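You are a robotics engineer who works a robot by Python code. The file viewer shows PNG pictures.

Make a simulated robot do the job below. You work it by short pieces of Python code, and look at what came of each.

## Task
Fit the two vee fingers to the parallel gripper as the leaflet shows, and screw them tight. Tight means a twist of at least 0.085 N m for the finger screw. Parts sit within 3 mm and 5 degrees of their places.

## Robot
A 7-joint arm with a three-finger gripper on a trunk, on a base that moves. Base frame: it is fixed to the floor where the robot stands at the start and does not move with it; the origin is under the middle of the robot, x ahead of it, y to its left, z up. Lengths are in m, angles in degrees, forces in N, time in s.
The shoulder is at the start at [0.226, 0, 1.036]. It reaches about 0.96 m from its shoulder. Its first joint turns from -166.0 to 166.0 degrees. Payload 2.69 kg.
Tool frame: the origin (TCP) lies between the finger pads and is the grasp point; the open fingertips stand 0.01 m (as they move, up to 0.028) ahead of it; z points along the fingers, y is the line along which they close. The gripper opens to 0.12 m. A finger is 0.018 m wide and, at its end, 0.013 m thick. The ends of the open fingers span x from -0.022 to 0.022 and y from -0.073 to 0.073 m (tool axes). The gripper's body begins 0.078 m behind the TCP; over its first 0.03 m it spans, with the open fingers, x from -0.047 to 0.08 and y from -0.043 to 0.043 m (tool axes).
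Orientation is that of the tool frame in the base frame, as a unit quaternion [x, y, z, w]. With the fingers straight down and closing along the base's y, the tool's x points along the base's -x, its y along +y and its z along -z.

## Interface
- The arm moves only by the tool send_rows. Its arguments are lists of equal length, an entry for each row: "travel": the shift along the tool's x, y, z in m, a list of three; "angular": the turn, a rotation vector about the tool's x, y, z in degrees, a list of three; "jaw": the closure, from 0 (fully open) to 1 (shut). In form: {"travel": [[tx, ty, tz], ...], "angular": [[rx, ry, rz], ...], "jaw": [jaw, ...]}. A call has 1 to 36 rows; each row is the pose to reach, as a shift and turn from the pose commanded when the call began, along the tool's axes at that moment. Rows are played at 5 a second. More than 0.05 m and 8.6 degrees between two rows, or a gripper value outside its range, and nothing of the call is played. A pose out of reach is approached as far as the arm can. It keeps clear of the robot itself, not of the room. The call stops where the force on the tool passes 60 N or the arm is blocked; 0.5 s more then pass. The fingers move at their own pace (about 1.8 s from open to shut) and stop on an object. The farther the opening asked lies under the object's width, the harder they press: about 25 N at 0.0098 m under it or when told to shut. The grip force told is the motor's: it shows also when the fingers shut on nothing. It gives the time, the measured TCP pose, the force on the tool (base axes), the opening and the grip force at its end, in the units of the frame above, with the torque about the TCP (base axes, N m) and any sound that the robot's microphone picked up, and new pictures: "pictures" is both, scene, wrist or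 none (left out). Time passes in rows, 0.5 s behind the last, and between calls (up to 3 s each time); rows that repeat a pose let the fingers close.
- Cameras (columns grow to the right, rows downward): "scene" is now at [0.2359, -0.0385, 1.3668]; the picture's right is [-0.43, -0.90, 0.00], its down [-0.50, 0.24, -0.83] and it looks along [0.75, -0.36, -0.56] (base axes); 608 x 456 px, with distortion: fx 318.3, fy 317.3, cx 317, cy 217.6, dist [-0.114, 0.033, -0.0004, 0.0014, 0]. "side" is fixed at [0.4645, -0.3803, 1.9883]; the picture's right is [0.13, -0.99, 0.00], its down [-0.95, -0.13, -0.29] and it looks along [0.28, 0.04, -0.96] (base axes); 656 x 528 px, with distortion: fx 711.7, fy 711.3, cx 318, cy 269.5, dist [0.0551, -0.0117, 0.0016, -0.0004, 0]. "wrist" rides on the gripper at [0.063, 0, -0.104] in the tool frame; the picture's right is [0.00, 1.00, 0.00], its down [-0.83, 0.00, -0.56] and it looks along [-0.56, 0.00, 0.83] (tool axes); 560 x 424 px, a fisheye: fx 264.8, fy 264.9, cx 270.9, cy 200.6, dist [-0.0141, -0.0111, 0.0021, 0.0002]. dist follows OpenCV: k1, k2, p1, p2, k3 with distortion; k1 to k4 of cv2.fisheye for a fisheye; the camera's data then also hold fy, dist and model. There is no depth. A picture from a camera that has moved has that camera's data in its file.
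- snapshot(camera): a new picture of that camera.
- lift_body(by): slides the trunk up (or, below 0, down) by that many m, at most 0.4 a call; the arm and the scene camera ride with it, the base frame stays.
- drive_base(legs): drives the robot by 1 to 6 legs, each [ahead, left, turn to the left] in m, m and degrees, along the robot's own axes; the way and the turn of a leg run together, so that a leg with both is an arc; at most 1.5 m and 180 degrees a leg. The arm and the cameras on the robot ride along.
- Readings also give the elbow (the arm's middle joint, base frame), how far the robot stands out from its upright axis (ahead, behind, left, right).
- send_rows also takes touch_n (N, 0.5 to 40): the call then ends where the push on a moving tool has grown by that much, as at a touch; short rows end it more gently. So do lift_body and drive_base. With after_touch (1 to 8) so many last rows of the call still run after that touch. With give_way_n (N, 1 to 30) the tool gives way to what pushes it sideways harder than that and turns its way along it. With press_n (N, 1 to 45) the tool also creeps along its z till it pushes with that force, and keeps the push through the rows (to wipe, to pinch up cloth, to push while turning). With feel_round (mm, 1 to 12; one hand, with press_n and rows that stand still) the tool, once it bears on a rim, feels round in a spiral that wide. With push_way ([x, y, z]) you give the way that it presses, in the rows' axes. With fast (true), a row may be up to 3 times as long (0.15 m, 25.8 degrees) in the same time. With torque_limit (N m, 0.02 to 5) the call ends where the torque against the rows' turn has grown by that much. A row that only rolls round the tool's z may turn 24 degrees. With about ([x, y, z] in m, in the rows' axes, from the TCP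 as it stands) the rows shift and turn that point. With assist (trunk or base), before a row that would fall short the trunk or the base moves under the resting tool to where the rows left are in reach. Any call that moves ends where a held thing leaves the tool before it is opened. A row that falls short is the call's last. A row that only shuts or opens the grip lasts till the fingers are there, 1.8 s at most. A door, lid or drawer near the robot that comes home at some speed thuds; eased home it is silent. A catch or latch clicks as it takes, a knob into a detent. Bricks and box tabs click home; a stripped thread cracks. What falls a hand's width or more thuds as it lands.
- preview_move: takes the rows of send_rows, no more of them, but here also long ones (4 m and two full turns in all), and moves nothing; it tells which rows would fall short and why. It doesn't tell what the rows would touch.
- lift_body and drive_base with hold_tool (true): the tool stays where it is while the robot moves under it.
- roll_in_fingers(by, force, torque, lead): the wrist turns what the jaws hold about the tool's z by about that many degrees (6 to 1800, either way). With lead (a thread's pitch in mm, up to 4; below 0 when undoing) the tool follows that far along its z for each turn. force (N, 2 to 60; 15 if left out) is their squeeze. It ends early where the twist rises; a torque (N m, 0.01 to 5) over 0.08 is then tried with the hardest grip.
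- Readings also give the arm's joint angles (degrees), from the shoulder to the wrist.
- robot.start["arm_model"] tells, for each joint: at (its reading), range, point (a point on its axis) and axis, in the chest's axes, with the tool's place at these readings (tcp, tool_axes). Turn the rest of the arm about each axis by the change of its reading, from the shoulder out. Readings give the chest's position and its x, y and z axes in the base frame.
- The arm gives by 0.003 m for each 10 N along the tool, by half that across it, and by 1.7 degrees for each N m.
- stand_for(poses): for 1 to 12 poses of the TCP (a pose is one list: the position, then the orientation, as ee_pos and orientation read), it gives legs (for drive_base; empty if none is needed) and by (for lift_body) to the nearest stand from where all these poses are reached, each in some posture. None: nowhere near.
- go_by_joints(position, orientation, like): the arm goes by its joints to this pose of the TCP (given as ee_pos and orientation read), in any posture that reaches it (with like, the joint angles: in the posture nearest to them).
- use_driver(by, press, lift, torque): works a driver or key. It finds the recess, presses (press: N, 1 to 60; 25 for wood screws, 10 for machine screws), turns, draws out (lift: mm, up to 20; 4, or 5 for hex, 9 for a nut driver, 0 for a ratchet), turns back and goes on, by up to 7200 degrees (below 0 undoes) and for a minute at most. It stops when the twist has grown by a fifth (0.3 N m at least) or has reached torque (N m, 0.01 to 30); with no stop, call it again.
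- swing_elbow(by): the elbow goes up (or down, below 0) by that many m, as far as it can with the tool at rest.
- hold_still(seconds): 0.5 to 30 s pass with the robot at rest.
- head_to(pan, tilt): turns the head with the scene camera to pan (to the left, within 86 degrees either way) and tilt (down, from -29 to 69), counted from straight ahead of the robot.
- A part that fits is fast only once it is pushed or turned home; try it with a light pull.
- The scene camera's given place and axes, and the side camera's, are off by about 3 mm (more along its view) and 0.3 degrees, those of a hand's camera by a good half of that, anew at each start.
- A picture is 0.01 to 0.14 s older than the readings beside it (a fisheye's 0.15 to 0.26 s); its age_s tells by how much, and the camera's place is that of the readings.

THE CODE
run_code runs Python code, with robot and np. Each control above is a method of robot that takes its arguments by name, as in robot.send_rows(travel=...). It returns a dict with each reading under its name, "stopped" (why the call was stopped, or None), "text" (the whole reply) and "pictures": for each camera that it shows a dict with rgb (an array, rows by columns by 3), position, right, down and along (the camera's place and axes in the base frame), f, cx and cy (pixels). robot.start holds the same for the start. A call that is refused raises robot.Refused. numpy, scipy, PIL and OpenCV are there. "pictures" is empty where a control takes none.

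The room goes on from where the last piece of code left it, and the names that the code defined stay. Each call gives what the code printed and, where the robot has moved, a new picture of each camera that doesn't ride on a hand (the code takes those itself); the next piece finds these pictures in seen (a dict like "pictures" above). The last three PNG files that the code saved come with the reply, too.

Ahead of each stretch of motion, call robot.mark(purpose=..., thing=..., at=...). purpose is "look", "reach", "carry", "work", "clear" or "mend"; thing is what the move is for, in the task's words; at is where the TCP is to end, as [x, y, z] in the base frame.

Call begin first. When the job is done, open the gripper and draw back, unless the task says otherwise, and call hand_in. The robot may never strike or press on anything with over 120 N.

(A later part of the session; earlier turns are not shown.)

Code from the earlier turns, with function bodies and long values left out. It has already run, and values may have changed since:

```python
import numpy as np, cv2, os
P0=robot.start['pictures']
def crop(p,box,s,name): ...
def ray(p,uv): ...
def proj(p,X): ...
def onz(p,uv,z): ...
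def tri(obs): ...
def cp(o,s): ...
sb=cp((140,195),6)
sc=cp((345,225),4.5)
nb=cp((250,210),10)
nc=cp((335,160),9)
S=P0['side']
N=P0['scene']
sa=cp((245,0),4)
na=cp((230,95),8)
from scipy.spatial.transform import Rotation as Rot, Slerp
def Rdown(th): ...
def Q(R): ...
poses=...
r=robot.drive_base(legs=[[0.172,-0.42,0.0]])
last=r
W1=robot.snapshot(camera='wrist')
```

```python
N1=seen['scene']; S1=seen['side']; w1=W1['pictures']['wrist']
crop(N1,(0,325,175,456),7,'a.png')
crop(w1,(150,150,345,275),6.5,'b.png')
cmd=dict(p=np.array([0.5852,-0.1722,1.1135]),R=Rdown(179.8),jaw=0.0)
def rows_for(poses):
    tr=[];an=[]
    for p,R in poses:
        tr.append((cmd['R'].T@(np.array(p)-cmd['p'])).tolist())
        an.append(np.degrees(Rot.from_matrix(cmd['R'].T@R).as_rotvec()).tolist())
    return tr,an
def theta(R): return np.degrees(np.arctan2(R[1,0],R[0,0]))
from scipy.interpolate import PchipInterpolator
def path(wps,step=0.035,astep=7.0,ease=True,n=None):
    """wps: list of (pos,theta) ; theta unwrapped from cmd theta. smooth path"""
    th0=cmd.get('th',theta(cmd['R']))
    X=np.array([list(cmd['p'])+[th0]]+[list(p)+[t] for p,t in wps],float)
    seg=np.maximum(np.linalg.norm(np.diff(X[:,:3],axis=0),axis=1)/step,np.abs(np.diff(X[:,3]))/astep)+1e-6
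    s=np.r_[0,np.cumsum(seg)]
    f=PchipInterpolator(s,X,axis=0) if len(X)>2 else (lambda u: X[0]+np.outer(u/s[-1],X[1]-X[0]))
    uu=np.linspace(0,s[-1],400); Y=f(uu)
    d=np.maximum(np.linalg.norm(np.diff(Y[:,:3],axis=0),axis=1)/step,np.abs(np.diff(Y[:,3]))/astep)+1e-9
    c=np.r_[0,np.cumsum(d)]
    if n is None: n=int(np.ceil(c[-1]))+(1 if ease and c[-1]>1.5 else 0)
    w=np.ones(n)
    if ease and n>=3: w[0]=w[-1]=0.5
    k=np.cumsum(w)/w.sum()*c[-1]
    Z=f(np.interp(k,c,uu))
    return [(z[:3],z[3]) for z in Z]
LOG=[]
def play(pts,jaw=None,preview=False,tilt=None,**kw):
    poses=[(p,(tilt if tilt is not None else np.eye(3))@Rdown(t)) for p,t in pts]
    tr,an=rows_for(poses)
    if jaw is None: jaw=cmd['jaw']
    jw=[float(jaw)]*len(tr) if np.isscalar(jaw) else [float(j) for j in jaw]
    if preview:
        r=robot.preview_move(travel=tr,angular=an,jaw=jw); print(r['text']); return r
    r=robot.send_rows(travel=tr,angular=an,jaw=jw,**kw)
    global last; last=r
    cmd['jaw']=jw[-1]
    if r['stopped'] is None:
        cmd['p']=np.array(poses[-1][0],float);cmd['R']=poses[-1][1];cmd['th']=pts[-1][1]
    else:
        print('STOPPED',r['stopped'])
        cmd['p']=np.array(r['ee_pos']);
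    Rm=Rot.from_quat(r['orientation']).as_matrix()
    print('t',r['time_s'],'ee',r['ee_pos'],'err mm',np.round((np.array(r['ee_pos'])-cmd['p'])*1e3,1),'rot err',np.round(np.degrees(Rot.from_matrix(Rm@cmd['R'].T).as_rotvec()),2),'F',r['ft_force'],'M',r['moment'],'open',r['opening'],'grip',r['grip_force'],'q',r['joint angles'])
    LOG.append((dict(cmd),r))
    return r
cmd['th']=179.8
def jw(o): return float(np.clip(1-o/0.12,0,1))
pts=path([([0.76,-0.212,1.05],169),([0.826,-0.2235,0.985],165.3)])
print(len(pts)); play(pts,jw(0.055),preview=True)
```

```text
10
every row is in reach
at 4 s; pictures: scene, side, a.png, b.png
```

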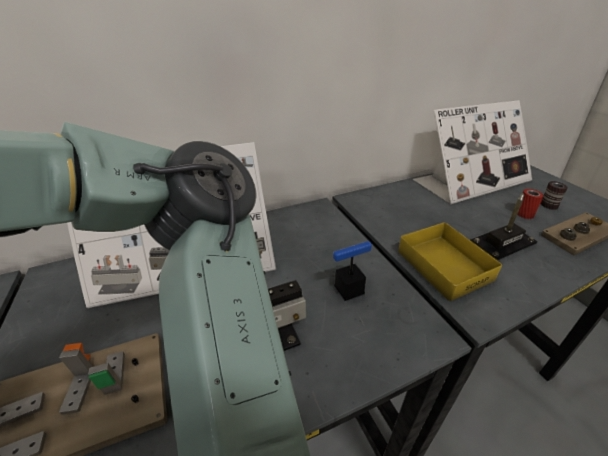

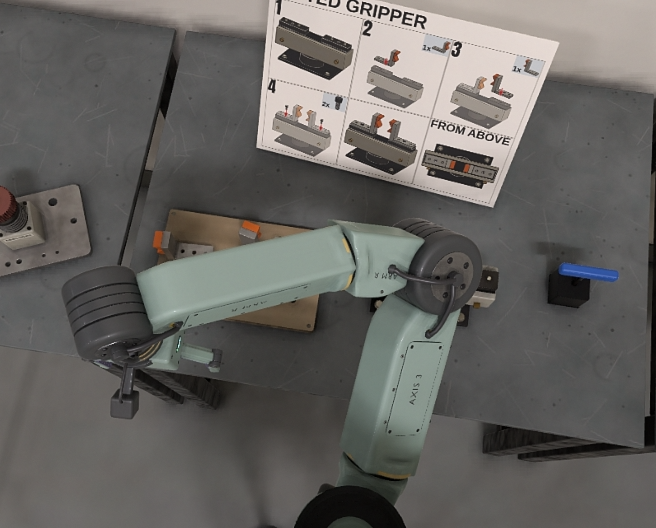

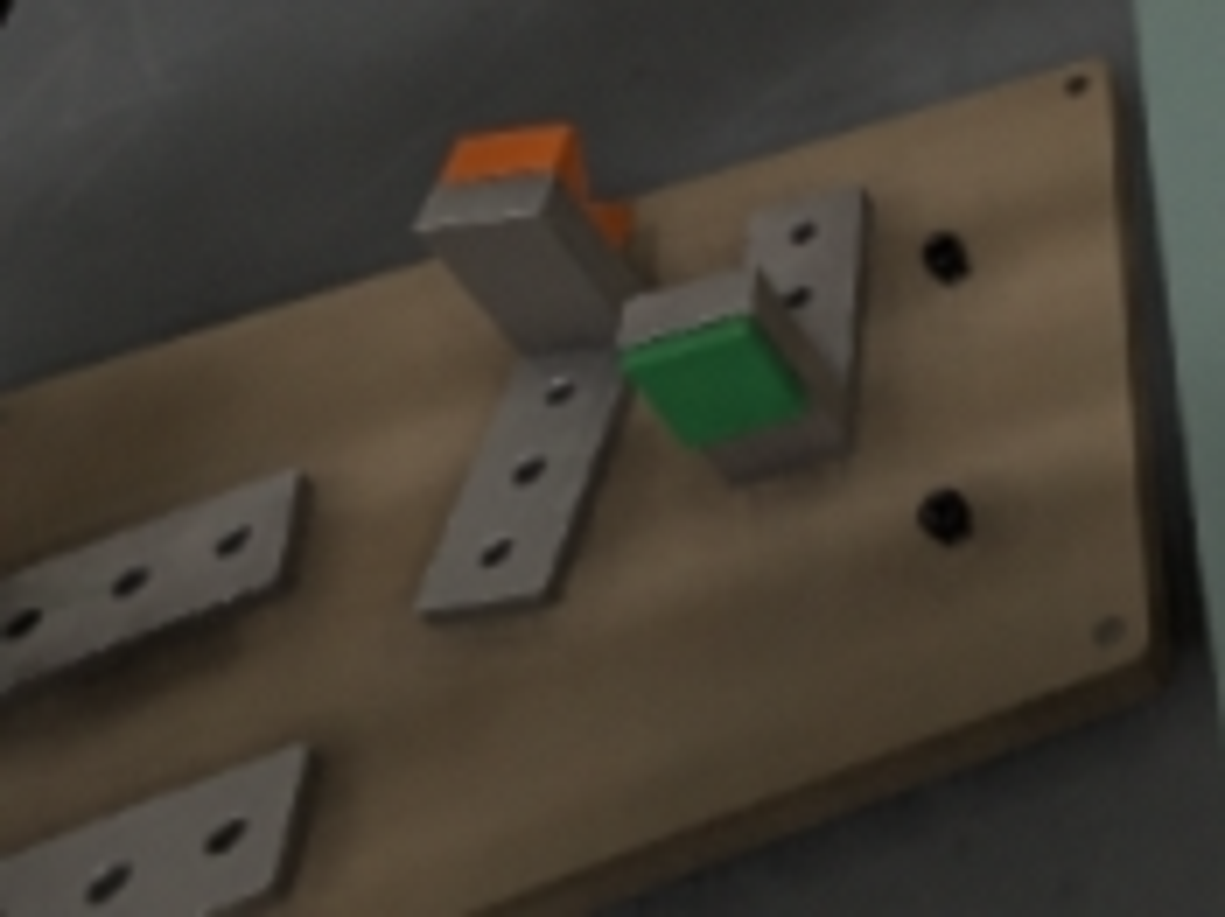

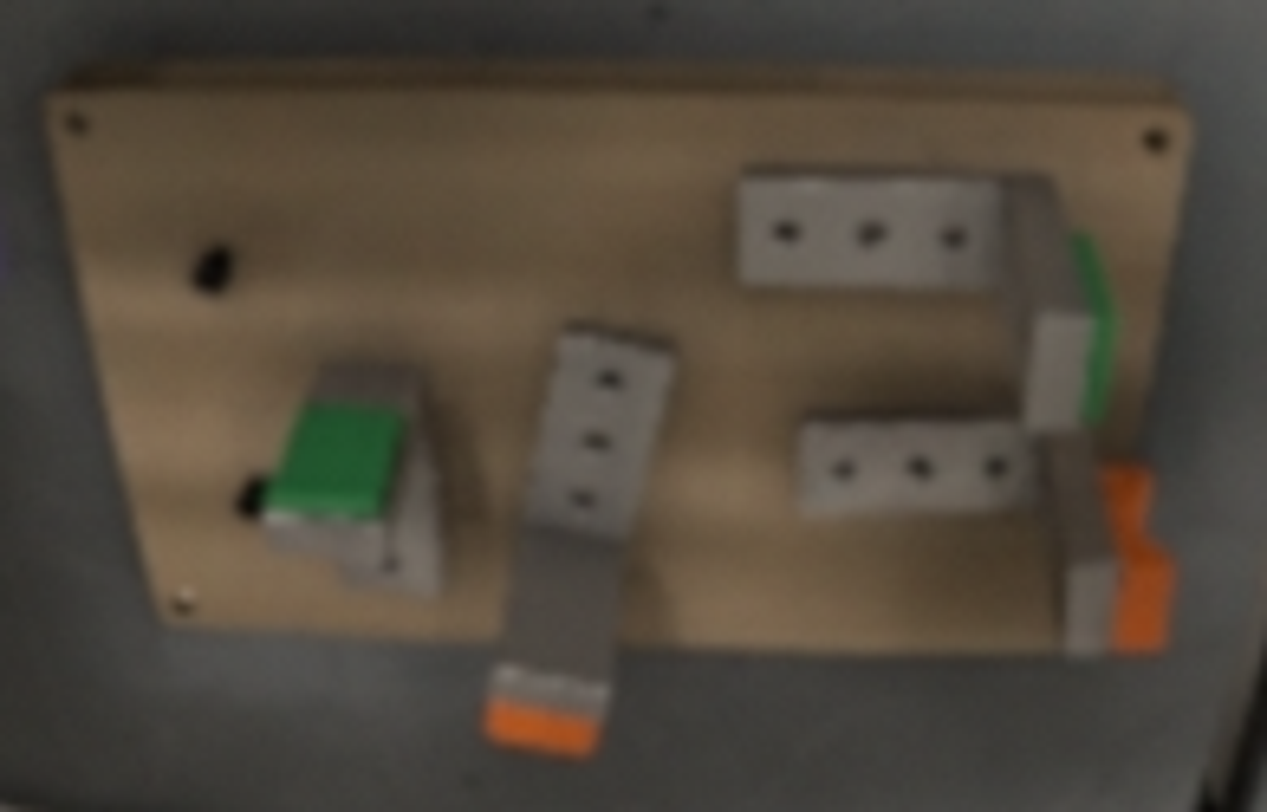

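```python
n1=cp((0,325),7); wb=cp((150,150),6.5)
obs={'B_h1':[(S,sb(639,348)),(N,nb(328,410)),(N1,n1(559,391)),(w1,wb(583,498))],
'B_h2':[(S,sb(611,411)),(N,nb(337,462)),(N1,n1(528,470)),(w1,wb(596,441))],
'B_h3':[(S,sb(582,471)),(N,nb(346,516)),(N1,n1(495,551)),(w1,wb(610,378))],
'scN':[(S,sb(917,625)),(N,nb(772,480)),(N1,n1(945,516)),(w1,wb(213,269))],
'scF':[(S,sb(959,380)),(N,nb(652,312)),(N1,n1(946,257))],
'trayNR':[(S,sb(1012,785)),(N,nb(965,562)),(N1,n1(1108,631)),(w1,wb(76,123))],
'trayFR':[(S,sb(1101,246)),(N,nb(692,210)),(N1,n1(1076,85)),(w1,wb(183,602))],
'A3':[(S,sb(395,351)),(N1,n1(233,541)),(w1,wb(843,468))],
'A2':[(S,sb(324,344)),(N1,n1(130,582)),(w1,wb(919,467))],
'A1':[(S,sb(255,338)),(N1,n1(22,624)),(w1,wb(996,466))]}
for k,o in obs.items(): print(k,*tri(o))
robot.mark(purpose="reach",thing="first vee finger",at=[0.826,-0.2235,0.985])
r=play(pts,jw(0.055),pictures='wrist')
def snap(name=None,box=None,s=None):
    w=robot.snapshot(camera='wrist')['pictures']['wrist']
    if name: crop(w,box or (0,0,560,424),s or 2.2,name)
    return w
w2=snap('a.png'); c2=dict(cmd)
```

```text
B_h1 [ 0.8046 -0.2209  0.874 ] [array([3.1, 1.5]), array([ 0.5, -0.1]), array([-0.8,  0.3]), array([3.2, 1.3])]
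B_h2 [ 0.7859 -0.2162  0.8739] [array([3.1, 1.4]), array([ 0.5, -0.1]), array([-0.9,  0.4]), array([3.3, 1.3])]
B_h3 [ 0.7679 -0.2113  0.8732] [array([3.2, 1.7]), array([ 0.5, -0.2]), array([-0.8,  0.8]), array([3.5, 1.8])]
scN [ 0.7354 -0.3071  0.8747] [array([2.8, 2.5]), array([ 1. , -0.5]), array([-1. ,  0.6]), array([3.9, 2.2])]
scF [ 0.8094 -0.307   0.8705] [array([2.1, 0.6]), array([-0.5,  0.2]), array([-1.5,  0. ])]
trayNR [ 0.6967 -0.3377  0.8696] [array([2.5, 2.3]), array([ 1.2, -0.9]), array([-1.2,  1.3]), array([3.9, 2.1])]
trayFR [ 0.8513 -0.342   0.8674] [array([2.8, 2.4]), array([ 0.7, -0.9]), array([-0.4,  0.3]), array([3.6, 1.1])]
A3 [ 0.7964 -0.1543  0.8713] [array([3.1, 1.1]), array([-0.7,  0.6]), array([2.6, 1.2])]
A2 [ 0.7964 -0.1345  0.8703] [array([3.1, 1. ]), array([-0.7,  0.6]), array([2.7, 1. ])]
A1 [ 0.7965 -0.1148  0.8693] [array([2.9, 0.6]), array([-0.8,  0.7]), array([2.4, 0.7])]
t 6.6 ee [0.8261, -0.224, 0.9806] err mm [ 0.1 -0.5 -4.4] rot err [-0.2   0.26 -0.12] F [-0.3, 0.2, -0.2] M [-0.03, 0.0, 0.0] open 0.0545 grip 0.1 q [28.0, 106.0, -75.8, 102.2, -70.9, 100.1, -87.6]
at 7 s; pictures: scene, side, a.png
```

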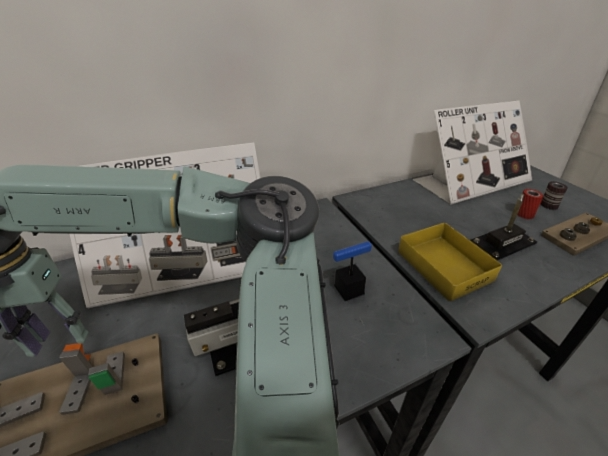

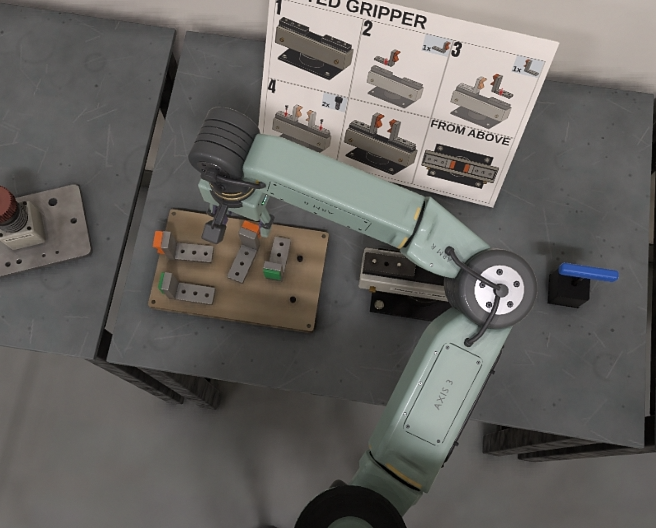

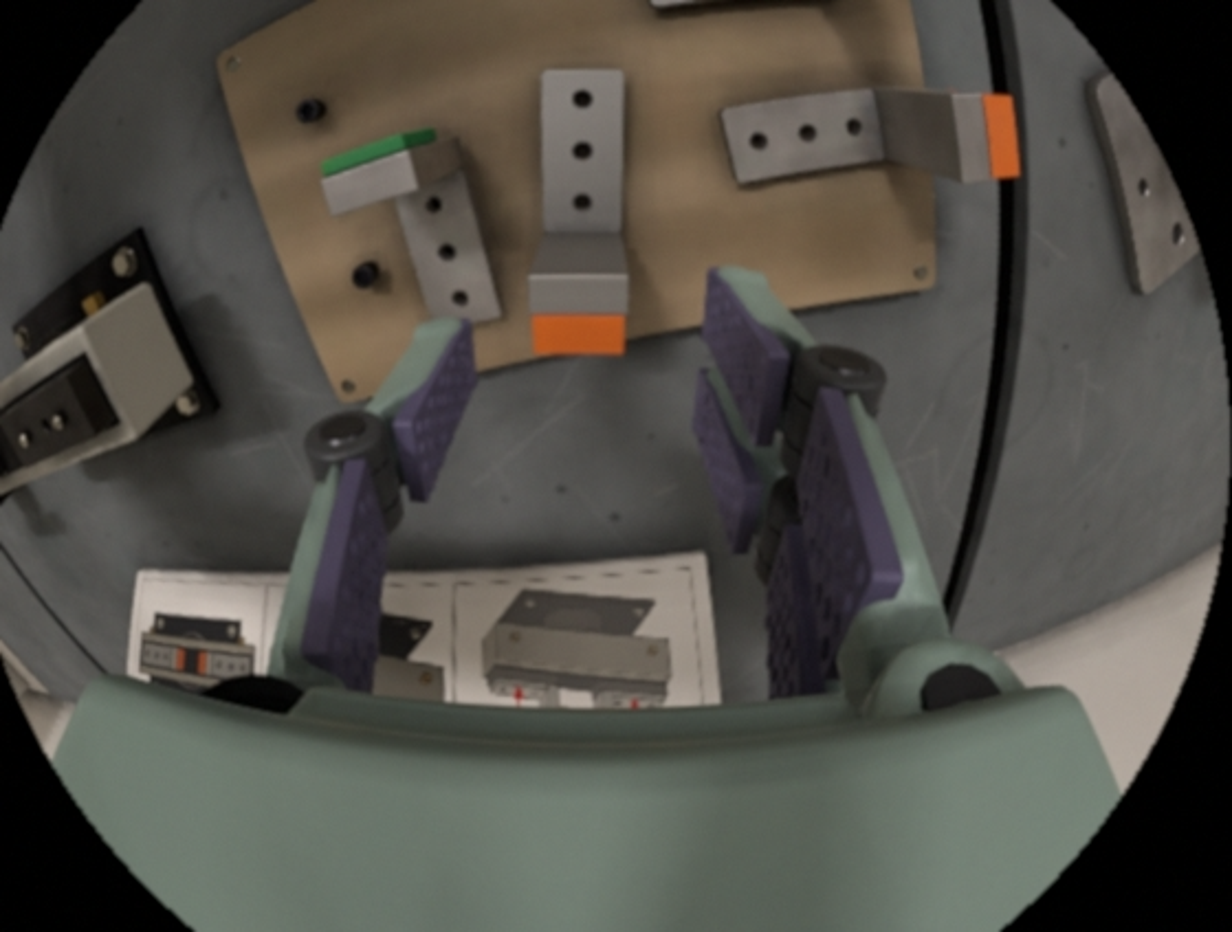

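```python
print(r['text'])
print({k:v for k,v in w2.items() if k!='rgb'})
print({k:v for k,v in r['pictures']['wrist'].items() if k!='rgb'})
crop(w2,(180,15,370,265),5,'a.png')
crop(w2,(125,30,205,145),8,'b.png')
crop(w2,(310,20,470,100),8,'c.png')
```

```text
time_s: 6.6
ee_pos: [0.8261, -0.224, 0.9806]
orientation: [0.129, 0.992, -0.002, -0.002]
ft_force: [-0.3, 0.2, -0.2]
moment: [-0.03, 0.0, 0.0]
opening: 0.0545
grip_force: 0.1
joint angles: [28.0, 106.0, -75.8, 102.2, -70.9, 100.1, -87.6]
elbow: [0.7197, -0.5611, 1.1423]
joints allow a turn about the tool's z of: [260.0, -80.0]
trunk travel left (down, up): [-0.613, 0.0]
robot x, y, heading: [0.1731, -0.4261, -0.2]
stands out: [0.702, 0.306, 0.306, 0.306]
chest position: [0.2983, -0.4264, 1.0375]
chest axes: [[1.0, -0.0039, 0.0], [0.0039, 1.0, -0.0001], [0.0, 0.0001, 1.0]]
head pan, tilt: [-25.7, 33.9]
{'position': array([ 0.7642, -0.2076,  1.0863]), 'right': array([ 0.2517,  0.9678, -0.003 ]), 'down': array([ 0.8071, -0.2083,  0.5524]), 'along': array([ 0.5339, -0.1414, -0.8336]), 'f': 264.8, 'cx': 270.9, 'cy': 200.6, 'fy': 264.9, 'dist': array([-0.0141, -0.0111,  0.0021,  0.0002]), 'model': 'fisheye', 'age_s': 0.159}
{'position': array([ 0.7642, -0.2076,  1.0863]), 'right': array([ 0.2517,  0.9678, -0.003 ]), 'down': array([ 0.8071, -0.2083,  0.5524]), 'along': array([ 0.5339, -0.1414, -0.8336]), 'f': 264.8, 'cx': 270.9, 'cy': 200.6, 'fy': 264.9, 'dist': array([-0.0141, -0.0111,  0.0021,  0.0002]), 'model': 'fisheye', 'age_s': 0.159}
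at 7 s; pictures: a.png, b.png, c.png
```

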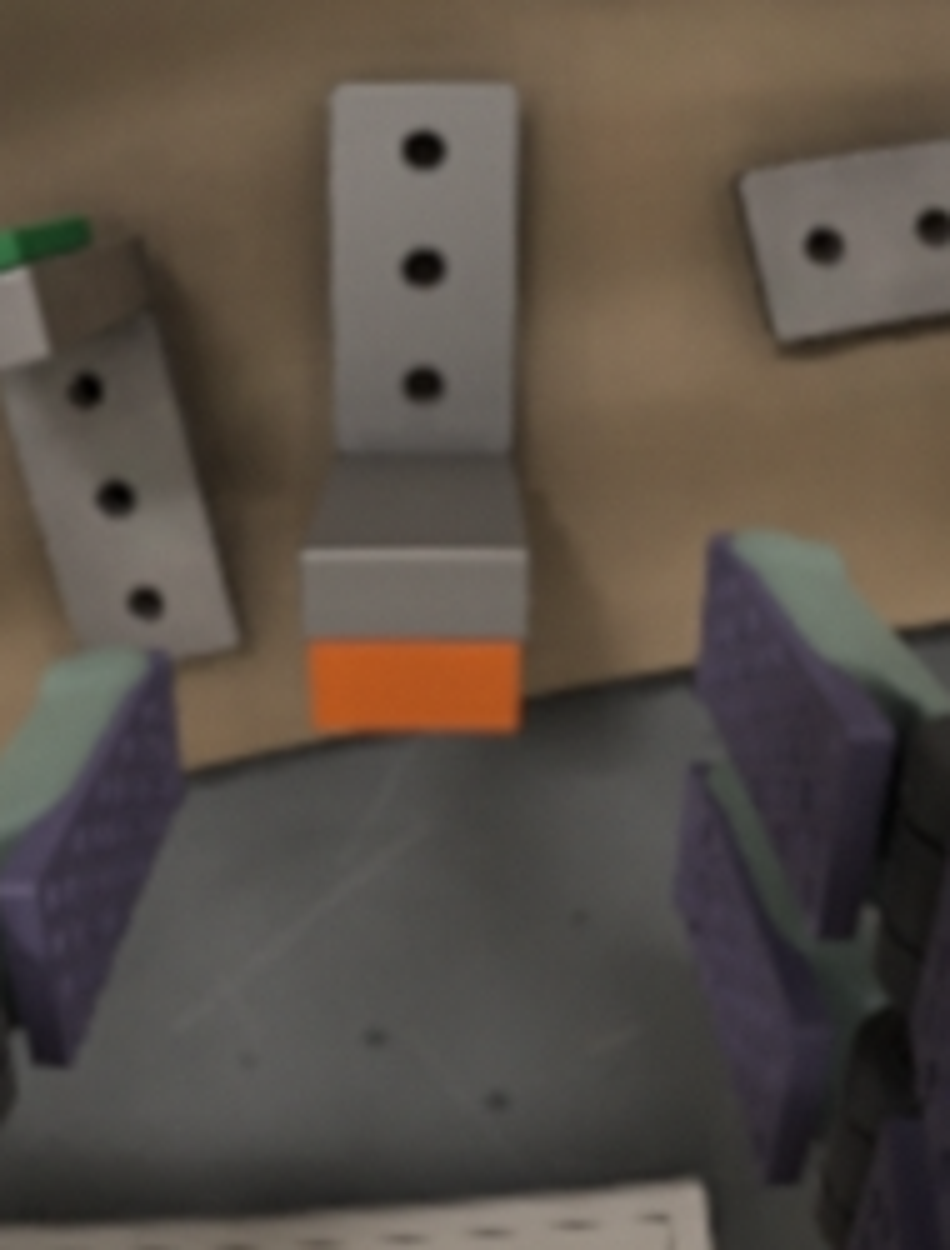

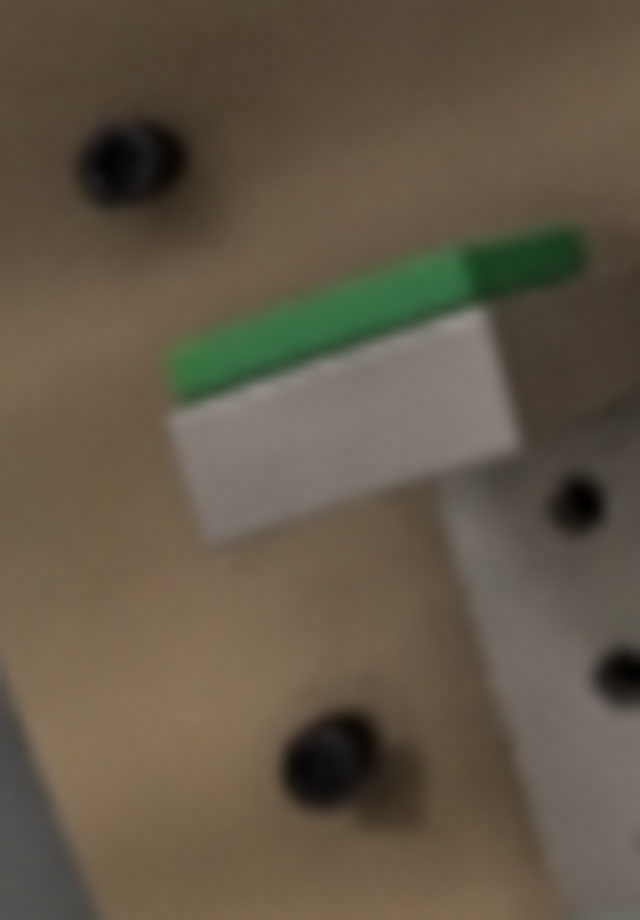

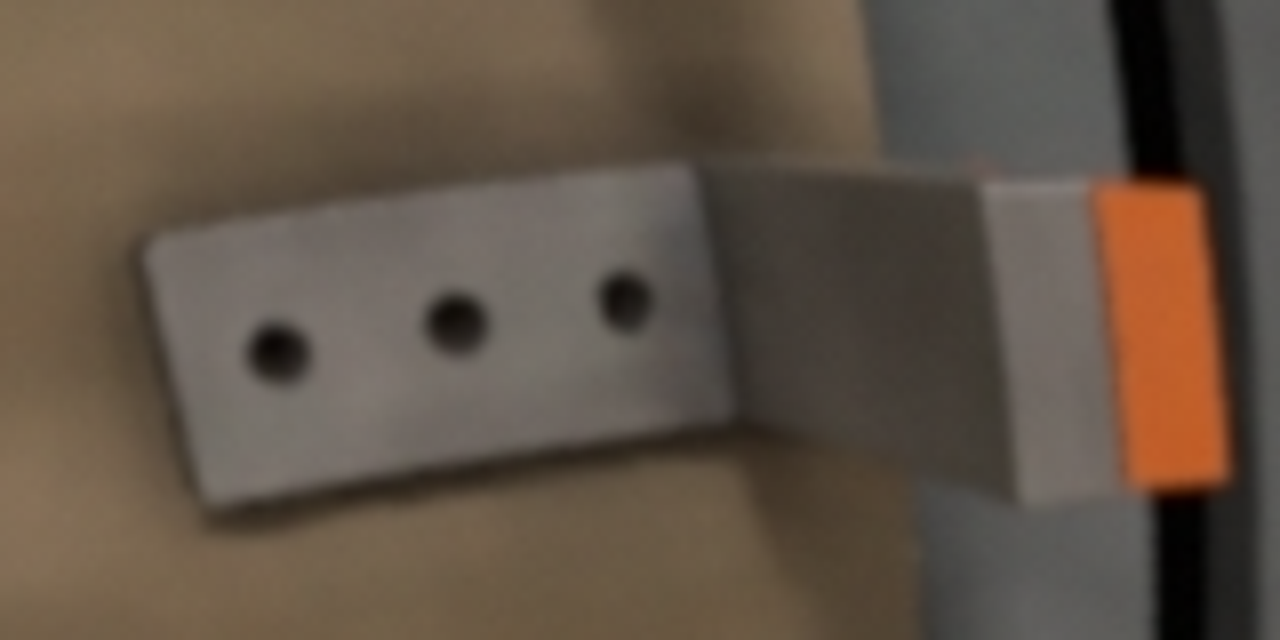

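```python
wa=cp((180,15),5); wbb=cp((125,30),8); wc=cp((310,20),8)
def toolcam(w,r):
    R=Rot.from_quat(r['orientation']).as_matrix(); p=np.array(r['ee_pos'])
    return R.T@(w['position']-p), R.T@w['right'],R.T@w['down'],R.T@w['along']
for w,rr in [(P0['wrist'],robot.start),(w2,r)]: print(toolcam(w,rr))
o2={'B_h1':[(w1,wb(583,498)),(w2,wa(423,385))],'B_h2':[(w1,wb(596,441)),(w2,wa(423,268))],'B_h3':[(w1,wb(610,378)),(w2,wa(423,149))],
'A3':[(w1,wb(843,468)),(w2,wc(279,352))],'A2':[(w1,wb(919,467)),(w2,wc(456,323))],'A1':[(w1,wb(996,466)),(w2,wc(626,300))],
'Bo_l':[(w1,wb(486,737)),(w2,wa(315,730))],'Bo_r':[(w1,wb(594,757)),(w2,wa(519,732))],
'scN':[(w1,wb(211,274)),(w2,wbb(118,167))]}
for k,o in o2.items(): print(k,*tri(o))
for k in ['B_h1','B_h2','B_h3','A1','A2','A3']: print(k,onz(w2,o2[k][1][1],0.875))
for uv in [wa(303,549),wa(527,549),wa(309,641),wa(521,641),wa(315,730),wa(519,732)]: print(onz(w2,uv,0.927))
for uv in [wa(331,86),wa(519,86),wa(337,453),wa(513,453)]: print(onz(w2,uv,0.875))
a=np.radians(33.8)
TC=dict(w2); TC.update(position=np.array([0.063,0,-0.104]),right=np.array([0,1.,0]),down=np.array([-np.cos(a),0,-np.sin(a)]),along=np.array([-np.sin(a),0,np.cos(a)]))
def onplane(p,uv,ax,v):
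    d=ray(p,uv);o=p['position'];return o+d*(v-o[ax])/d[ax]
print('thumb tip',onplane(TC,wa(168,652),0,0.009),onplane(TC,wa(186,797),0,-0.009), onplane(TC,wa(168,652),1,-0.02725))
print('f1 tip',onplane(TC,wa(709,537),0,0.022),onplane(TC,wa(696,690),0,0.004), onplane(TC,wa(709,537),1,0.02725))
print('f2 tip',onplane(TC,wa(690,765),0,-0.004),onplane(TC,wa(674,895),0,-0.022))
```

```text
(array([ 0.0639, -0.0008, -0.1049]), array([ 0.0029,  1.    , -0.0008]), array([-0.8311,  0.002 , -0.5562]), array([-0.5562,  0.0023,  0.8311]))
(array([ 0.0644, -0.0004, -0.1055]), array([ 0.0042,  1.    , -0.0015]), array([-0.8316,  0.0026, -0.5553]), array([-0.5552,  0.0036,  0.8317]))
B_h1 [ 0.7974 -0.2237  0.8795] [array([0.9, 0.1]), array([-1.9,  0.2])]
B_h2 [ 0.7792 -0.219   0.8794] [array([1. , 0.1]), array([-2.1,  0.2])]
B_h3 [ 0.7609 -0.2143  0.8783] [array([1.1, 0.1]), array([-2.3,  0.3])]
A3 [ 0.7881 -0.1577  0.8795] [array([0.9, 0.4]), array([-1.9, -0.3])]
A2 [ 0.7876 -0.1389  0.8798] [array([0.7, 0.4]), array([-1.6, -0.4])]
A1 [ 0.7872 -0.1197  0.8799] [array([0.5, 0.3]), array([-1.2, -0.4])]
Bo_l [ 0.8274 -0.2446  0.9351] [array([ 1. , -0.1]), array([-2.5,  0.7])]
Bo_r [ 0.8338 -0.2192  0.9355] [array([0.7, 0.1]), array([-1.7,  0.1])]
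scN [ 0.7297 -0.3107  0.8787] [array([ 0.8, -0.3]), array([-1.4,  0.8])]
B_h1 [ 0.7983 -0.2226  0.875 ]
B_h2 [ 0.7798 -0.2176  0.875 ]
B_h3 [ 0.7611 -0.2127  0.875 ]
A1 [ 0.7882 -0.1166  0.875 ]
A2 [ 0.7886 -0.1359  0.875 ]
A3 [ 0.7891 -0.1551  0.875 ]
[ 0.8063 -0.2388  0.927 ]
[ 0.8134 -0.2118  0.927 ]
[ 0.8184 -0.2418  0.927 ]
[ 0.8254 -0.2155  0.927 ]
[ 0.8307 -0.2448  0.927 ]
[ 0.8379 -0.2187  0.927 ]
[ 0.7472 -0.2234  0.875 ]
[ 0.7547 -0.196   0.875 ]
[ 0.8057 -0.2389  0.875 ]
[ 0.8129 -0.2115  0.875 ]
thumb tip [ 0.009  -0.0323  0.0326] [-0.009  -0.0318  0.0316] [ 0.0175 -0.0272  0.0112]
f1 tip [0.022  0.0274 0.0339] [0.004  0.0272 0.033 ] [0.0222 0.0272 0.0331]
f2 tip [-0.004   0.0266  0.0299] [-0.022   0.0264  0.0306]
at 7 s; pictures: none, as the robot has not moved
```

```python
from scipy.optimize import least_squares
def pert(p,d):
    q=dict(p); R=np.array([p['right'],p['down'],p['along']]).T
    U,_,Vt=np.linalg.svd(R); R=U@Vt
    R2=R@Rot.from_rotvec(np.radians(d[3:6])).as_matrix()
    q['position']=p['position']+R@(np.array(d[:3])*1e-3); q['right'],q['down'],q['along']=R2.T
    return q
VIEWS={'S':(S,'side'),'N':(N,'scene'),'N1':(N1,'scene'),'w1':(w1,'wrist'),'w2':(w2,'wrist')}
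OBS={}
name={id(S):'S',id(N):'N',id(N1):'N1',id(w1):'w1',id(w2):'w2'}
def add(k,v,uv): OBS.setdefault(k,{})[v]=np.array(uv,float)
for k,o in list(obs.items())+list(o2.items()):
    if k in('scN','scF'): continue
    for p,uv in o: add(k,name[id(p)],uv)
pts0={'pin1':(sc(131,161),nc(224,417)),'holeL':(sc(187,175),nc(285,415)),'pin2':(sc(243,178),nc(344,388)),
'pin3':(sc(534,222),nc(624,320)),'holeR':(sc(588,235),nc(675,318)),'pin4':(sc(648,239),nc(724,293)),
'boltL':(sc(153,357),nc(337,752)),'boltR':(sc(517,413),nc(702,641)),'keyhole':(sc(1033,263),nc(975,310))}
for k,(a_,b_) in pts0.items(): add(k,'S',a_); add(k,'N',b_)
wf=cp((0,0),2.2)
add('trayNR','w2',wf(233,63)); add('trayFR','w2',wf(348,386))
add('Bo_l','S',sb(720,183));add('Bo_r','S',sb(630,152));add('Bo_l','N1',n1(571,123));add('Bo_r','N1',n1(459,137))
# stated mount in the tool frame
TC=dict(w2); TC.update(position=np.array([0.0641,-0.0006,-0.1052]),right=np.array([0.0035,1.,-0.0011]),down=np.array([-0.8313,0.0023,-0.5558]),along=np.array([-0.5557,0.003,0.8314]))
TIPS=[(wa(168,652),0.009,-1),(wa(186,797),-0.009,-1),(wa(709,537),0.022,1),(wa(696,690),0.004,1),(wa(690,765),-0.004,1),(wa(674,895),-0.022,1)]
def BA(verbose=True):
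    global CAM,PT,MT,TCc
    vs=list(VIEWS); ks=[k for k in OBS if len(OBS[k])>=2]
    X0=np.array([tri([(VIEWS[v][0],uv) for v,uv in OBS[k].items()])[0] for k in ks])
    ms=['side','scene','wrist']; sig={'side':[3,3,5,.3,.3,.3],'scene':[3,3,5,.3,.3,.3],'wrist':[1.7,1.7,2.5,.2,.2,.2]}
    def un(x):
        m={n:x[6*i:6*i+6] for i,n in enumerate(ms)}; o=18
        e={v:x[o+6*i:o+6*i+6] for i,v in enumerate(vs)}; o+=6*len(vs)
        return m,e,x[o:o+2],X0+x[o+2:].reshape(-1,3)*1e-3
    def res(x):
        m,e,t,X=un(x); out=[m[n]/sig[n] for n in ms]
        for v in vs:
            p,kind=VIEWS[v]
            out.append(e[v]/(np.array([.6,.6,.6,.12,.12,.12]) if kind!='side' else .01))
            idx=[i for i,k in enumerate(ks) if v in OBS[k]]
            if idx:
                u=proj(pert(p,m[kind]+e[v]),X[idx]).reshape(-1,2)
                out.append(((u-np.array([OBS[ks[i]][v] for i in idx]))/0.4).ravel())
        c=pert(TC,m['wrist'])
        u=proj(c,[[x_,s*(0.02725+t[0]*1e-3),0.028+t[1]*1e-3] for _,x_,s in TIPS])
        out.append(((u-np.array([q[0] for q in TIPS]))/1.2).ravel()); out.append(t/[1.5,2.])
        return np.concatenate(out)
    s=least_squares(res,np.zeros(18+6*len(vs)+2+3*len(ks)),loss='soft_l1',f_scale=2)
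    MT,e,t,X=un(s.x); PT=dict(zip(ks,X)); CAM={v:pert(VIEWS[v][0],MT[VIEWS[v][1]]+e[v]) for v in vs}; TCc=pert(TC,MT['wrist'])
    if verbose:
        print('cost',s.cost,'tips',t); print(MT); print({v:np.round(e[v],2) for v in vs if v!='S'}); print('cam in tool',TCc['position'])
        for k in ks: print(k,PT[k],[(v,np.round(proj(CAM[v],PT[k])-uv,1).tolist()) for v,uv in OBS[k].items()])
BA()
```

```text
cost 14.649090265673694 tips [1.0646 0.2381]
{'side': array([ 0.6857,  1.1819, -0.6859, -0.1737,  0.158 ,  0.0537]), 'scene': array([ 1.1568, -0.8881, -7.5517,  0.0419,  0.0884, -0.0224]), 'wrist': array([ 1.9276,  1.5384,  4.017 ,  0.0324,  0.2778, -0.0682])}
{'N': array([-0.  ,  0.01, -0.02,  0.  ,  0.01, -0.03]), 'N1': array([ 0.05, -0.04, -0.07,  0.  ,  0.01,  0.02]), 'w1': array([ 0.18, -0.  ,  0.35, -0.02,  0.06,  0.03]), 'w2': array([-0.14,  0.08, -0.19,  0.04,  0.  , -0.06])}
cam in tool [ 0.0606  0.0013 -0.1027]
B_h1 [ 0.8014 -0.2206  0.8765] [('S', [0.1, 0.0]), ('N', [0.1, 0.2]), ('N1', [0.0, -0.1]), ('w1', [-0.1, 0.2]), ('w2', [0.1, -0.1])]
B_h2 [ 0.7831 -0.2158  0.8761] [('S', [0.1, -0.2]), ('N', [0.0, 0.1]), ('N1', [0.1, -0.2]), ('w1', [0.1, 0.0]), ('w2', [0.0, -0.2])]
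B_h3 [ 0.7648 -0.2111  0.8758] [('S', [0.2, 0.2]), ('N', [0.0, 0.0]), ('N1', [0.1, 0.1]), ('w1', [0.2, 0.4]), ('w2', [0.1, -0.1])]
trayNR [ 0.6959 -0.3375  0.8683] [('S', [0.0, 0.0]), ('N', [-0.1, -0.0]), ('N1', [-0.0, 0.2]), ('w1', [0.4, -0.0]), ('w2', [-0.2, 0.1])]
trayFR [ 0.8497 -0.3418  0.8683] [('S', [0.1, 0.3]), ('N', [-0.1, -0.3]), ('N1', [0.1, 0.1]), ('w1', [-0.0, 0.3]), ('w2', [0.2, -0.1])]
A3 [ 0.7923 -0.1542  0.8754] [('S', [-0.2, -0.0]), ('N1', [-0.0, 0.1]), ('w1', [0.1, 0.1]), ('w2', [-0.2, 0.0])]
A2 [ 0.7917 -0.1351  0.8753] [('S', [0.1, 0.0]), ('N1', [0.0, -0.1]), ('w1', [0.1, -0.0]), ('w2', [0.0, -0.0])]
A1 [ 0.7912 -0.116   0.8753] [('S', [-0.0, -0.2]), ('N1', [-0.1, 0.0]), ('w1', [-0.2, -0.2]), ('w2', [0.0, 0.0])]
Bo_l [ 0.8324 -0.2419  0.9303] [('w1', [0.1, -0.4]), ('w2', [-0.1, 0.2]), ('S', [-0.2, 0.3]), ('N1', [-0.1, -0.1])]
Bo_r [ 0.839  -0.2167  0.9302] [('w1', [-0.5, -0.4]), ('w2', [-0.0, -0.1]), ('S', [-0.3, -0.4]), ('N1', [-0.1, -0.1])]
pin1 [ 0.7905 -0.4259  0.9557] [('S', [-0.0, -0.0]), ('N', [0.1, 0.0])]
holeL [ 0.7893 -0.4454  0.9519] [('S', [-0.0, -0.0]), ('N', [0.0, 0.0])]
pin2 [ 0.7892 -0.4641  0.9562] [('S', [0.1, 0.1]), ('N', [-0.2, -0.1])]
pin3 [ 0.7869 -0.5621  0.9555] [('S', [0.0, 0.1]), ('N', [-0.1, -0.0])]
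holeR [ 0.7857 -0.5809  0.9523] [('S', [0.1, 0.1]), ('N', [-0.2, -0.1])]
pin4 [ 0.786 -0.6    0.956] [('S', [-0.0, -0.0]), ('N', [0.0, 0.0])]
boltL [ 0.7478 -0.4459  0.8609] [('S', [-0.0, -0.1]), ('N', [0.1, 0.0])]
boltR [ 0.7446 -0.5777  0.8605] [('S', [-0.0, -0.1]), ('N', [0.1, 0.0])]
keyhole [ 0.8119 -0.7446  0.9019] [('S', [-0.0, -0.1]), ('N', [0.1, 0.0])]
at 7 s; pictures: none, as the robot has not moved
```

```python
dB=np.array([np.cos(np.radians(165.4)),np.sin(np.radians(165.4)),0])
gB=PT['B_h2']-0.0365*dB; gB[2]=0.925
off=np.array(last['ee_pos'])-cmd['p']; off[:2]=0; print(gB,off)
robot.mark(purpose="reach",thing="first vee finger",at=gB.tolist())
tg=gB-off
pts=path([([tg[0]+0.001,tg[1],0.965],165.4),(tg,165.4)],step=0.02)
r=play(pts,jw(0.045),pictures='none')
w3=snap('a.png'); r3=r
```

```text
[ 0.8184 -0.225   0.925 ] [ 0.      0.     -0.0044]
t 7.8 ee [0.8158, -0.2245, 0.9288] err mm [-2.6  0.5 -0.6] rot err [-0.21  0.14 -0.22] F [0.4, 0.2, -0.1] M [-0.02, 0.02, 0.03] open 0.0447 grip 0.1 q [29.3, 102.4, -79.9, 107.6, -75.0, 95.9, -85.2]
at 8 s; pictures: scene, side, a.png
```

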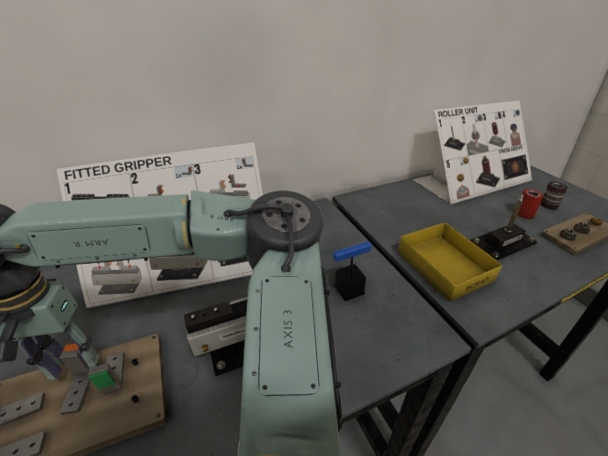

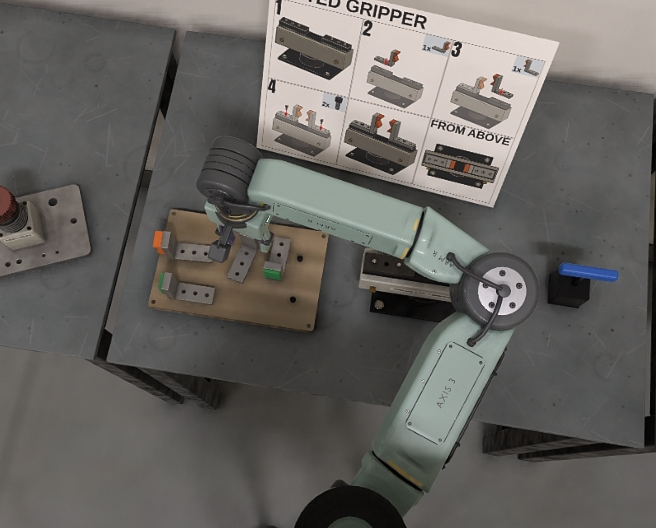

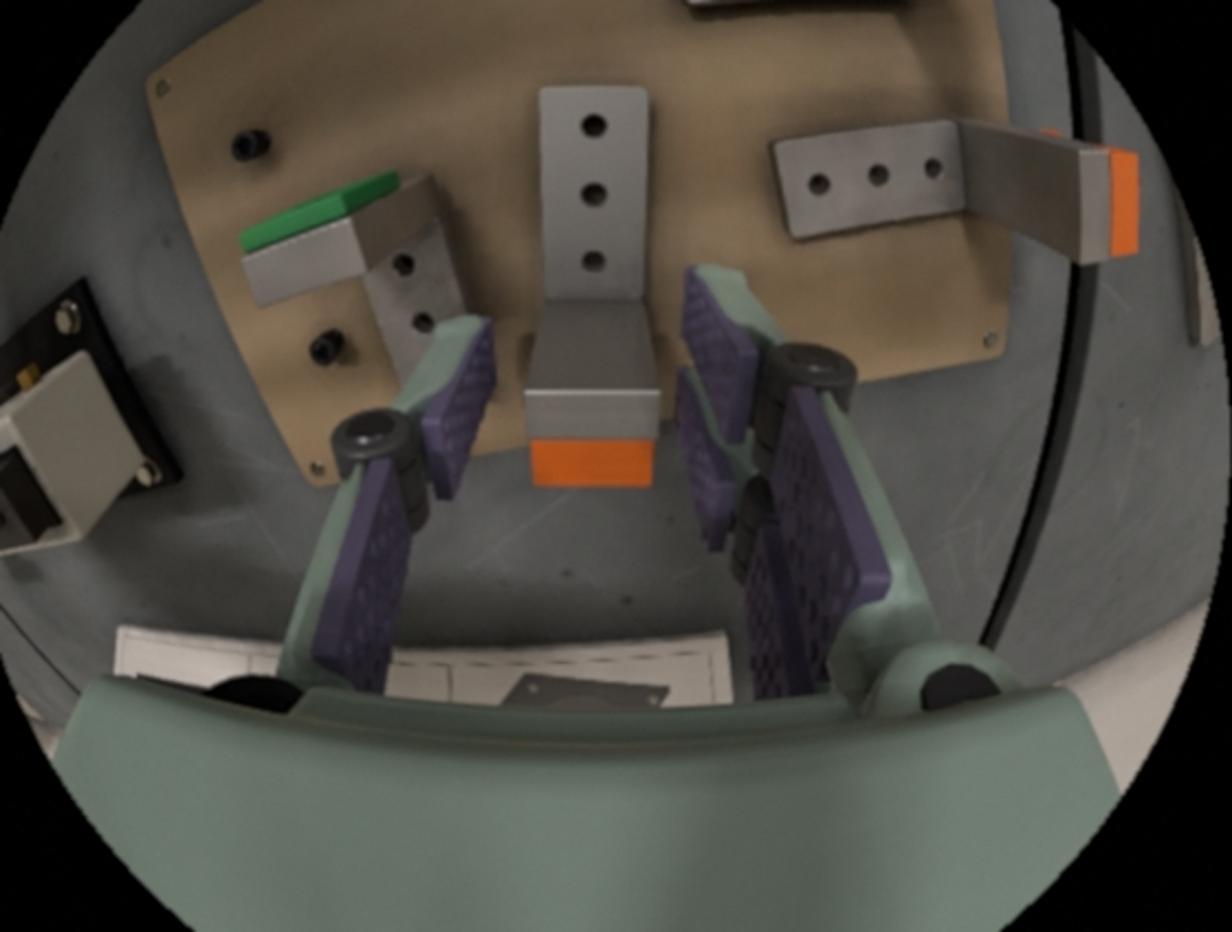

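```python
def gray(w): return w['rgb'].astype(float).mean(2)
def blob(w,uv,rad,dark=True,it=3):
    g=gray(w); uv=np.array(uv,float)
    yy,xx=np.mgrid[0:g.shape[0],0:g.shape[1]]
    for _ in range(it):
        d=np.hypot(xx-uv[0],yy-uv[1]); ring=(d>rad)&(d<rad+2)
        A=np.c_[np.ones(ring.sum()),xx[ring],yy[ring]]; co=np.linalg.lstsq(A,g[ring],rcond=None)[0]
        m=d<=rad; bg=co[0]+co[1]*xx[m]+co[2]*yy[m]
        v=(bg-g[m])/bg if dark else (g[m]-bg)
        top=np.percentile(v,90); v=np.clip((v/top-0.15)/0.45,0,1)
        uv=np.array([(xx[m]*v).sum(),(yy[m]*v).sum()])/v.sum()
    return uv,2*np.sqrt(v.sum()/np.pi)
VIEWS['w3']=(w3,'wrist')
for k,uv in dict(B_h3=(593,125),B_h2=(594,194),B_h1=(594,261),A3=(819,184),A2=(878,174),A1=(933,168),trayNR=(162,88),trayFR=(317,468)).items():
    b,dia=blob(w3,wf(*uv),7.5 if k[0]!='t' else 5); print(k,wf(*uv),b,dia); add(k,'w3',b if k[0]!='t' else wf(*uv))
add('Bo_l','w3',wf(533,486));add('Bo_r','w3',wf(651,486))
add('boltL','w3',wf(67,317)); add('boltL','w2',wf(124,262))
BA()
Rm=Rot.from_quat(r3['orientation']).as_matrix()
def toolpose(c):
    Rc=np.array([c['right'],c['down'],c['along']]).T; Rt=np.array([TCc['right'],TCc['down'],TCc['along']]).T
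    R=Rc@Rt.T; return c['position']-R@TCc['position'],R
for v in ['w1','w2','w3']:
    p,R=toolpose(CAM[v]); print(v,p,theta(R),R[:,2])
p,R=toolpose(CAM['w3'])
for k in ['B_h1','B_h2','B_h3','Bo_l','Bo_r']: print(k,R.T@(PT[k]-p))
h=robot.hold_still(seconds=0.5); print(h['text'])
```

```text
B_h3 [269.2727  56.5455] [269.506   56.7763] 11.389189882342764
B_h2 [269.7273  87.9091] [269.4769  88.0307] 11.496822431030981
B_h1 [269.7273 118.3636] [269.3255 118.3302] 10.30678257456877
A3 [372.      83.3636] [371.9104  83.4288] 10.200842319393537
A2 [398.8182  78.8182] [398.8686  79.112 ] 10.066099825530236
A1 [423.8182  76.0909] [423.5889  75.9443] 8.73116811784046
trayNR [73.3636 39.7273] [73.2139 39.8004] 7.401842564217266
trayFR [143.8182 212.4545] [143.7916 213.3035] 6.670688473750785
cost 17.659408239775157 tips [1.0404 0.2306]
{'side': array([ 0.9162,  1.1452, -0.8056, -0.1702,  0.1309,  0.0261]), 'scene': array([ 1.4432, -0.9311, -7.2084, -0.0069,  0.0454, -0.0167]), 'wrist': array([ 1.844 ,  1.5413,  4.155 ,  0.0403,  0.3107, -0.0531])}
{'N': array([-0.04,  0.02, -0.04, -0.  , -0.  , -0.02]), 'N1': array([ 0.09, -0.06, -0.04,  0.  ,  0.01,  0.02]), 'w1': array([ 0.28, -0.07,  0.41,  0.01,  0.1 ,  0.02]), 'w2': array([ 0.15, -0.15,  0.15,  0.03,  0.06, -0.06]), 'w3': array([-0.38,  0.32, -0.4 , -0.02, -0.08,  0.01])}
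cam in tool [ 0.0605  0.0013 -0.1026]
B_h1 [ 0.8016 -0.2201  0.8756] [('S', [0.1, 0.1]), ('N', [0.1, 0.2]), ('N1', [-0.0, -0.0]), ('w1', [-0.1, 0.1]), ('w2', [0.1, -0.2]), ('w3', [-0.0, 0.1])]
B_h2 [ 0.7834 -0.2153  0.8752] [('S', [0.1, -0.2]), ('N', [-0.0, 0.1]), ('N1', [0.1, -0.2]), ('w1', [0.1, 0.0]), ('w2', [0.1, -0.2]), ('w3', [-0.1, -0.0])]
B_h3 [ 0.7651 -0.2106  0.8749] [('S', [0.2, 0.2]), ('N', [-0.0, 0.0]), ('N1', [0.1, 0.1]), ('w1', [0.3, 0.4]), ('w2', [0.1, 0.1]), ('w3', [-0.1, -0.1])]
trayNR [ 0.6963 -0.3374  0.8672] [('S', [0.1, -0.1]), ('N', [-0.0, -0.1]), ('N1', [0.1, 0.1]), ('w1', [0.4, 0.1]), ('w2', [-0.2, 0.4]), ('w3', [0.0, -0.4])]
trayFR [ 0.85   -0.3415  0.8673] [('S', [0.2, 0.3]), ('N', [-0.1, -0.3]), ('N1', [0.1, 0.1]), ('w1', [-0.0, 0.3]), ('w2', [0.1, -0.2]), ('w3', [0.1, 0.1])]
A3 [ 0.7925 -0.1536  0.8746] [('S', [-0.2, -0.1]), ('N1', [-0.1, 0.1]), ('w1', [0.1, 0.2]), ('w2', [-0.1, 0.1]), ('w3', [-0.1, -0.1])]
A2 [ 0.7919 -0.1345  0.8745] [('S', [0.0, -0.0]), ('N1', [-0.0, -0.1]), ('w1', [0.1, -0.0]), ('w2', [0.0, -0.0]), ('w3', [-0.0, -0.0])]
A1 [ 0.7914 -0.1154  0.8746] [('S', [-0.0, -0.1]), ('N1', [-0.1, 0.0]), ('w1', [-0.2, -0.2]), ('w2', [-0.1, -0.0]), ('w3', [0.0, 0.0])]
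Bo_l [ 0.8327 -0.2416  0.9294] [('w1', [0.0, -0.5]), ('w2', [-0.1, 0.2]), ('S', [-0.1, 0.4]), ('N1', [-0.1, -0.1]), ('w3', [0.1, 0.1])]
Bo_r [ 0.8394 -0.2162  0.9291] [('w1', [-0.5, -0.5]), ('w2', [0.0, -0.2]), ('S', [-0.3, -0.4]), ('N1', [-0.0, -0.0]), ('w3', [0.0, 0.1])]
pin1 [ 0.791  -0.4256  0.9546] [('S', [-0.0, -0.0]), ('N', [0.1, 0.0])]
holeL [ 0.7897 -0.4452  0.9508] [('S', [-0.0, -0.0]), ('N', [0.0, 0.0])]
pin2 [ 0.7897 -0.4639  0.955 ] [('S', [0.1, 0.1]), ('N', [-0.2, -0.1])]
pin3 [ 0.7875 -0.5621  0.9542] [('S', [0.0, 0.1]), ('N', [-0.1, -0.0])]
holeR [ 0.7863 -0.5809  0.9509] [('S', [0.1, 0.1]), ('N', [-0.2, -0.1])]
pin4 [ 0.7866 -0.6     0.9546] [('S', [-0.0, -0.0]), ('N', [0.0, 0.0])]
boltL [ 0.7482 -0.4456  0.8596] [('S', [-0.1, -0.0]), ('N', [0.1, 0.1]), ('w3', [-0.0, 0.0]), ('w2', [-0.0, 0.0])]
boltR [ 0.7452 -0.5777  0.859 ] [('S', [-0.0, -0.1]), ('N', [0.1, 0.0])]
keyhole [ 0.8128 -0.7448  0.9001] [('S', [-0.0, -0.1]), ('N', [0.2, 0.1])]
w1 [ 0.5846 -0.172   1.1125] 179.83720079401485 [-0.0011  0.0004 -1.    ]
w2 [ 0.8258 -0.2234  0.9806] 165.30493739402576 [-0.0055 -0.0025 -1.    ]
w3 [ 0.817  -0.2253  0.9285] 165.2128574542322 [-0.0026 -0.0052 -1.    ]
B_h1 [0.0161 0.0014 0.0529]
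B_h2 [0.035  0.0014 0.0534]
B_h3 [0.0539 0.0013 0.0537]
Bo_l [-0.0193 -0.0117 -0.0009]
Bo_r [-0.0194  0.0145 -0.0007]
time_s: 8.3
ee_pos: [0.8157, -0.2243, 0.9291]
orientation: [0.129, 0.992, -0.002, -0.001]
ft_force: [0.0, 0.2, -0.4]
mean force: [-0.24, -0.33, -0.02]
moment: [-0.01, -0.01, 0.0]
opening: 0.0447
grip_force: 0.0
joint angles: [29.3, 102.4, -79.8, 107.5, -74.9, 95.9, -85.3]
elbow: [0.7232, -0.569, 1.1192]
trunk travel left (down, up): [-0.613, 0.0]
robot x, y, heading: [0.1731, -0.4261, -0.2]
stands out: [0.693, 0.306, 0.306, 0.306]
chest position: [0.2983, -0.4264, 1.0375]
chest axes: [[1.0, -0.0039, 0.0], [0.0039, 1.0, 0.0], [0.0, 0.0, 1.0]]
head pan, tilt: [-25.7, 33.9]
at 8 s; pictures: scene, side
```

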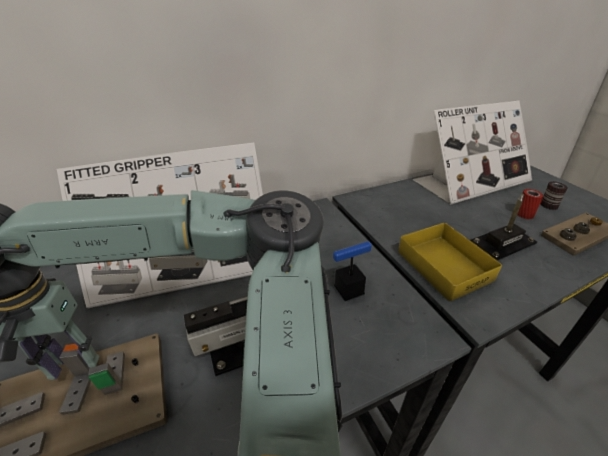

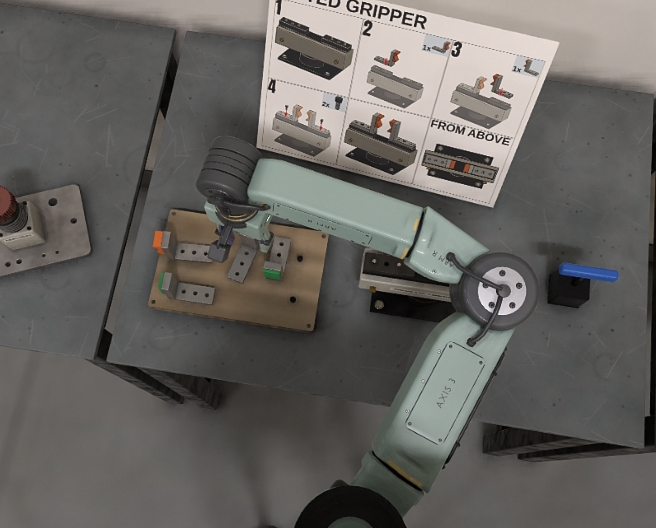

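```python
tg=cmd['p']+cmd['R']@np.array([-0.0013,0.0013,0.004])
robot.mark(purpose="reach",thing="first vee finger",at=tg.tolist())
r=play([(tg,165.4),(tg,165.4),(tg,165.4)],[jw(0.040),jw(0.034),1.0],pictures='none'); print(r['text'])
w4=snap('a.png',(170,20,370,270),4.5); r4=r
```

```text
t 9.6 ee [0.8196, -0.2245, 0.9254] err mm [-0.4 -0.4 -0. ] rot err [-0.21  0.14 -0.33] F [0.6, -0.1, 0.5] M [0.01, -0.03, -0.02] open 0.028 grip 24.5 q [29.0, 102.1, -80.4, 107.2, -75.4, 95.6, -85.5]
time_s: 9.6
ee_pos: [0.8196, -0.2245, 0.9254]
orientation: [0.13, 0.992, -0.002, -0.001]
ft_force: [0.6, -0.1, 0.5]
mean force: [-0.04, 0.25, 0.12]
moment: [0.01, -0.03, -0.02]
opening: 0.028
grip_force: 24.5
joint angles: [29.0, 102.1, -80.4, 107.2, -75.4, 95.6, -85.5]
elbow: [0.7255, -0.5702, 1.1203]
joints allow a turn about the tool's z of: [260.0, -80.0]
trunk travel left (down, up): [-0.613, 0.0]
robot x, y, heading: [0.1731, -0.4261, -0.2]
stands out: [0.695, 0.306, 0.306, 0.306]
chest position: [0.2983, -0.4264, 1.0375]
chest axes: [[1.0, -0.0039, 0.0], [0.0039, 1.0, 0.0], [0.0, 0.0, 1.0]]
head pan, tilt: [-25.7, 33.9]
at 10 s; pictures: scene, side, a.png
```

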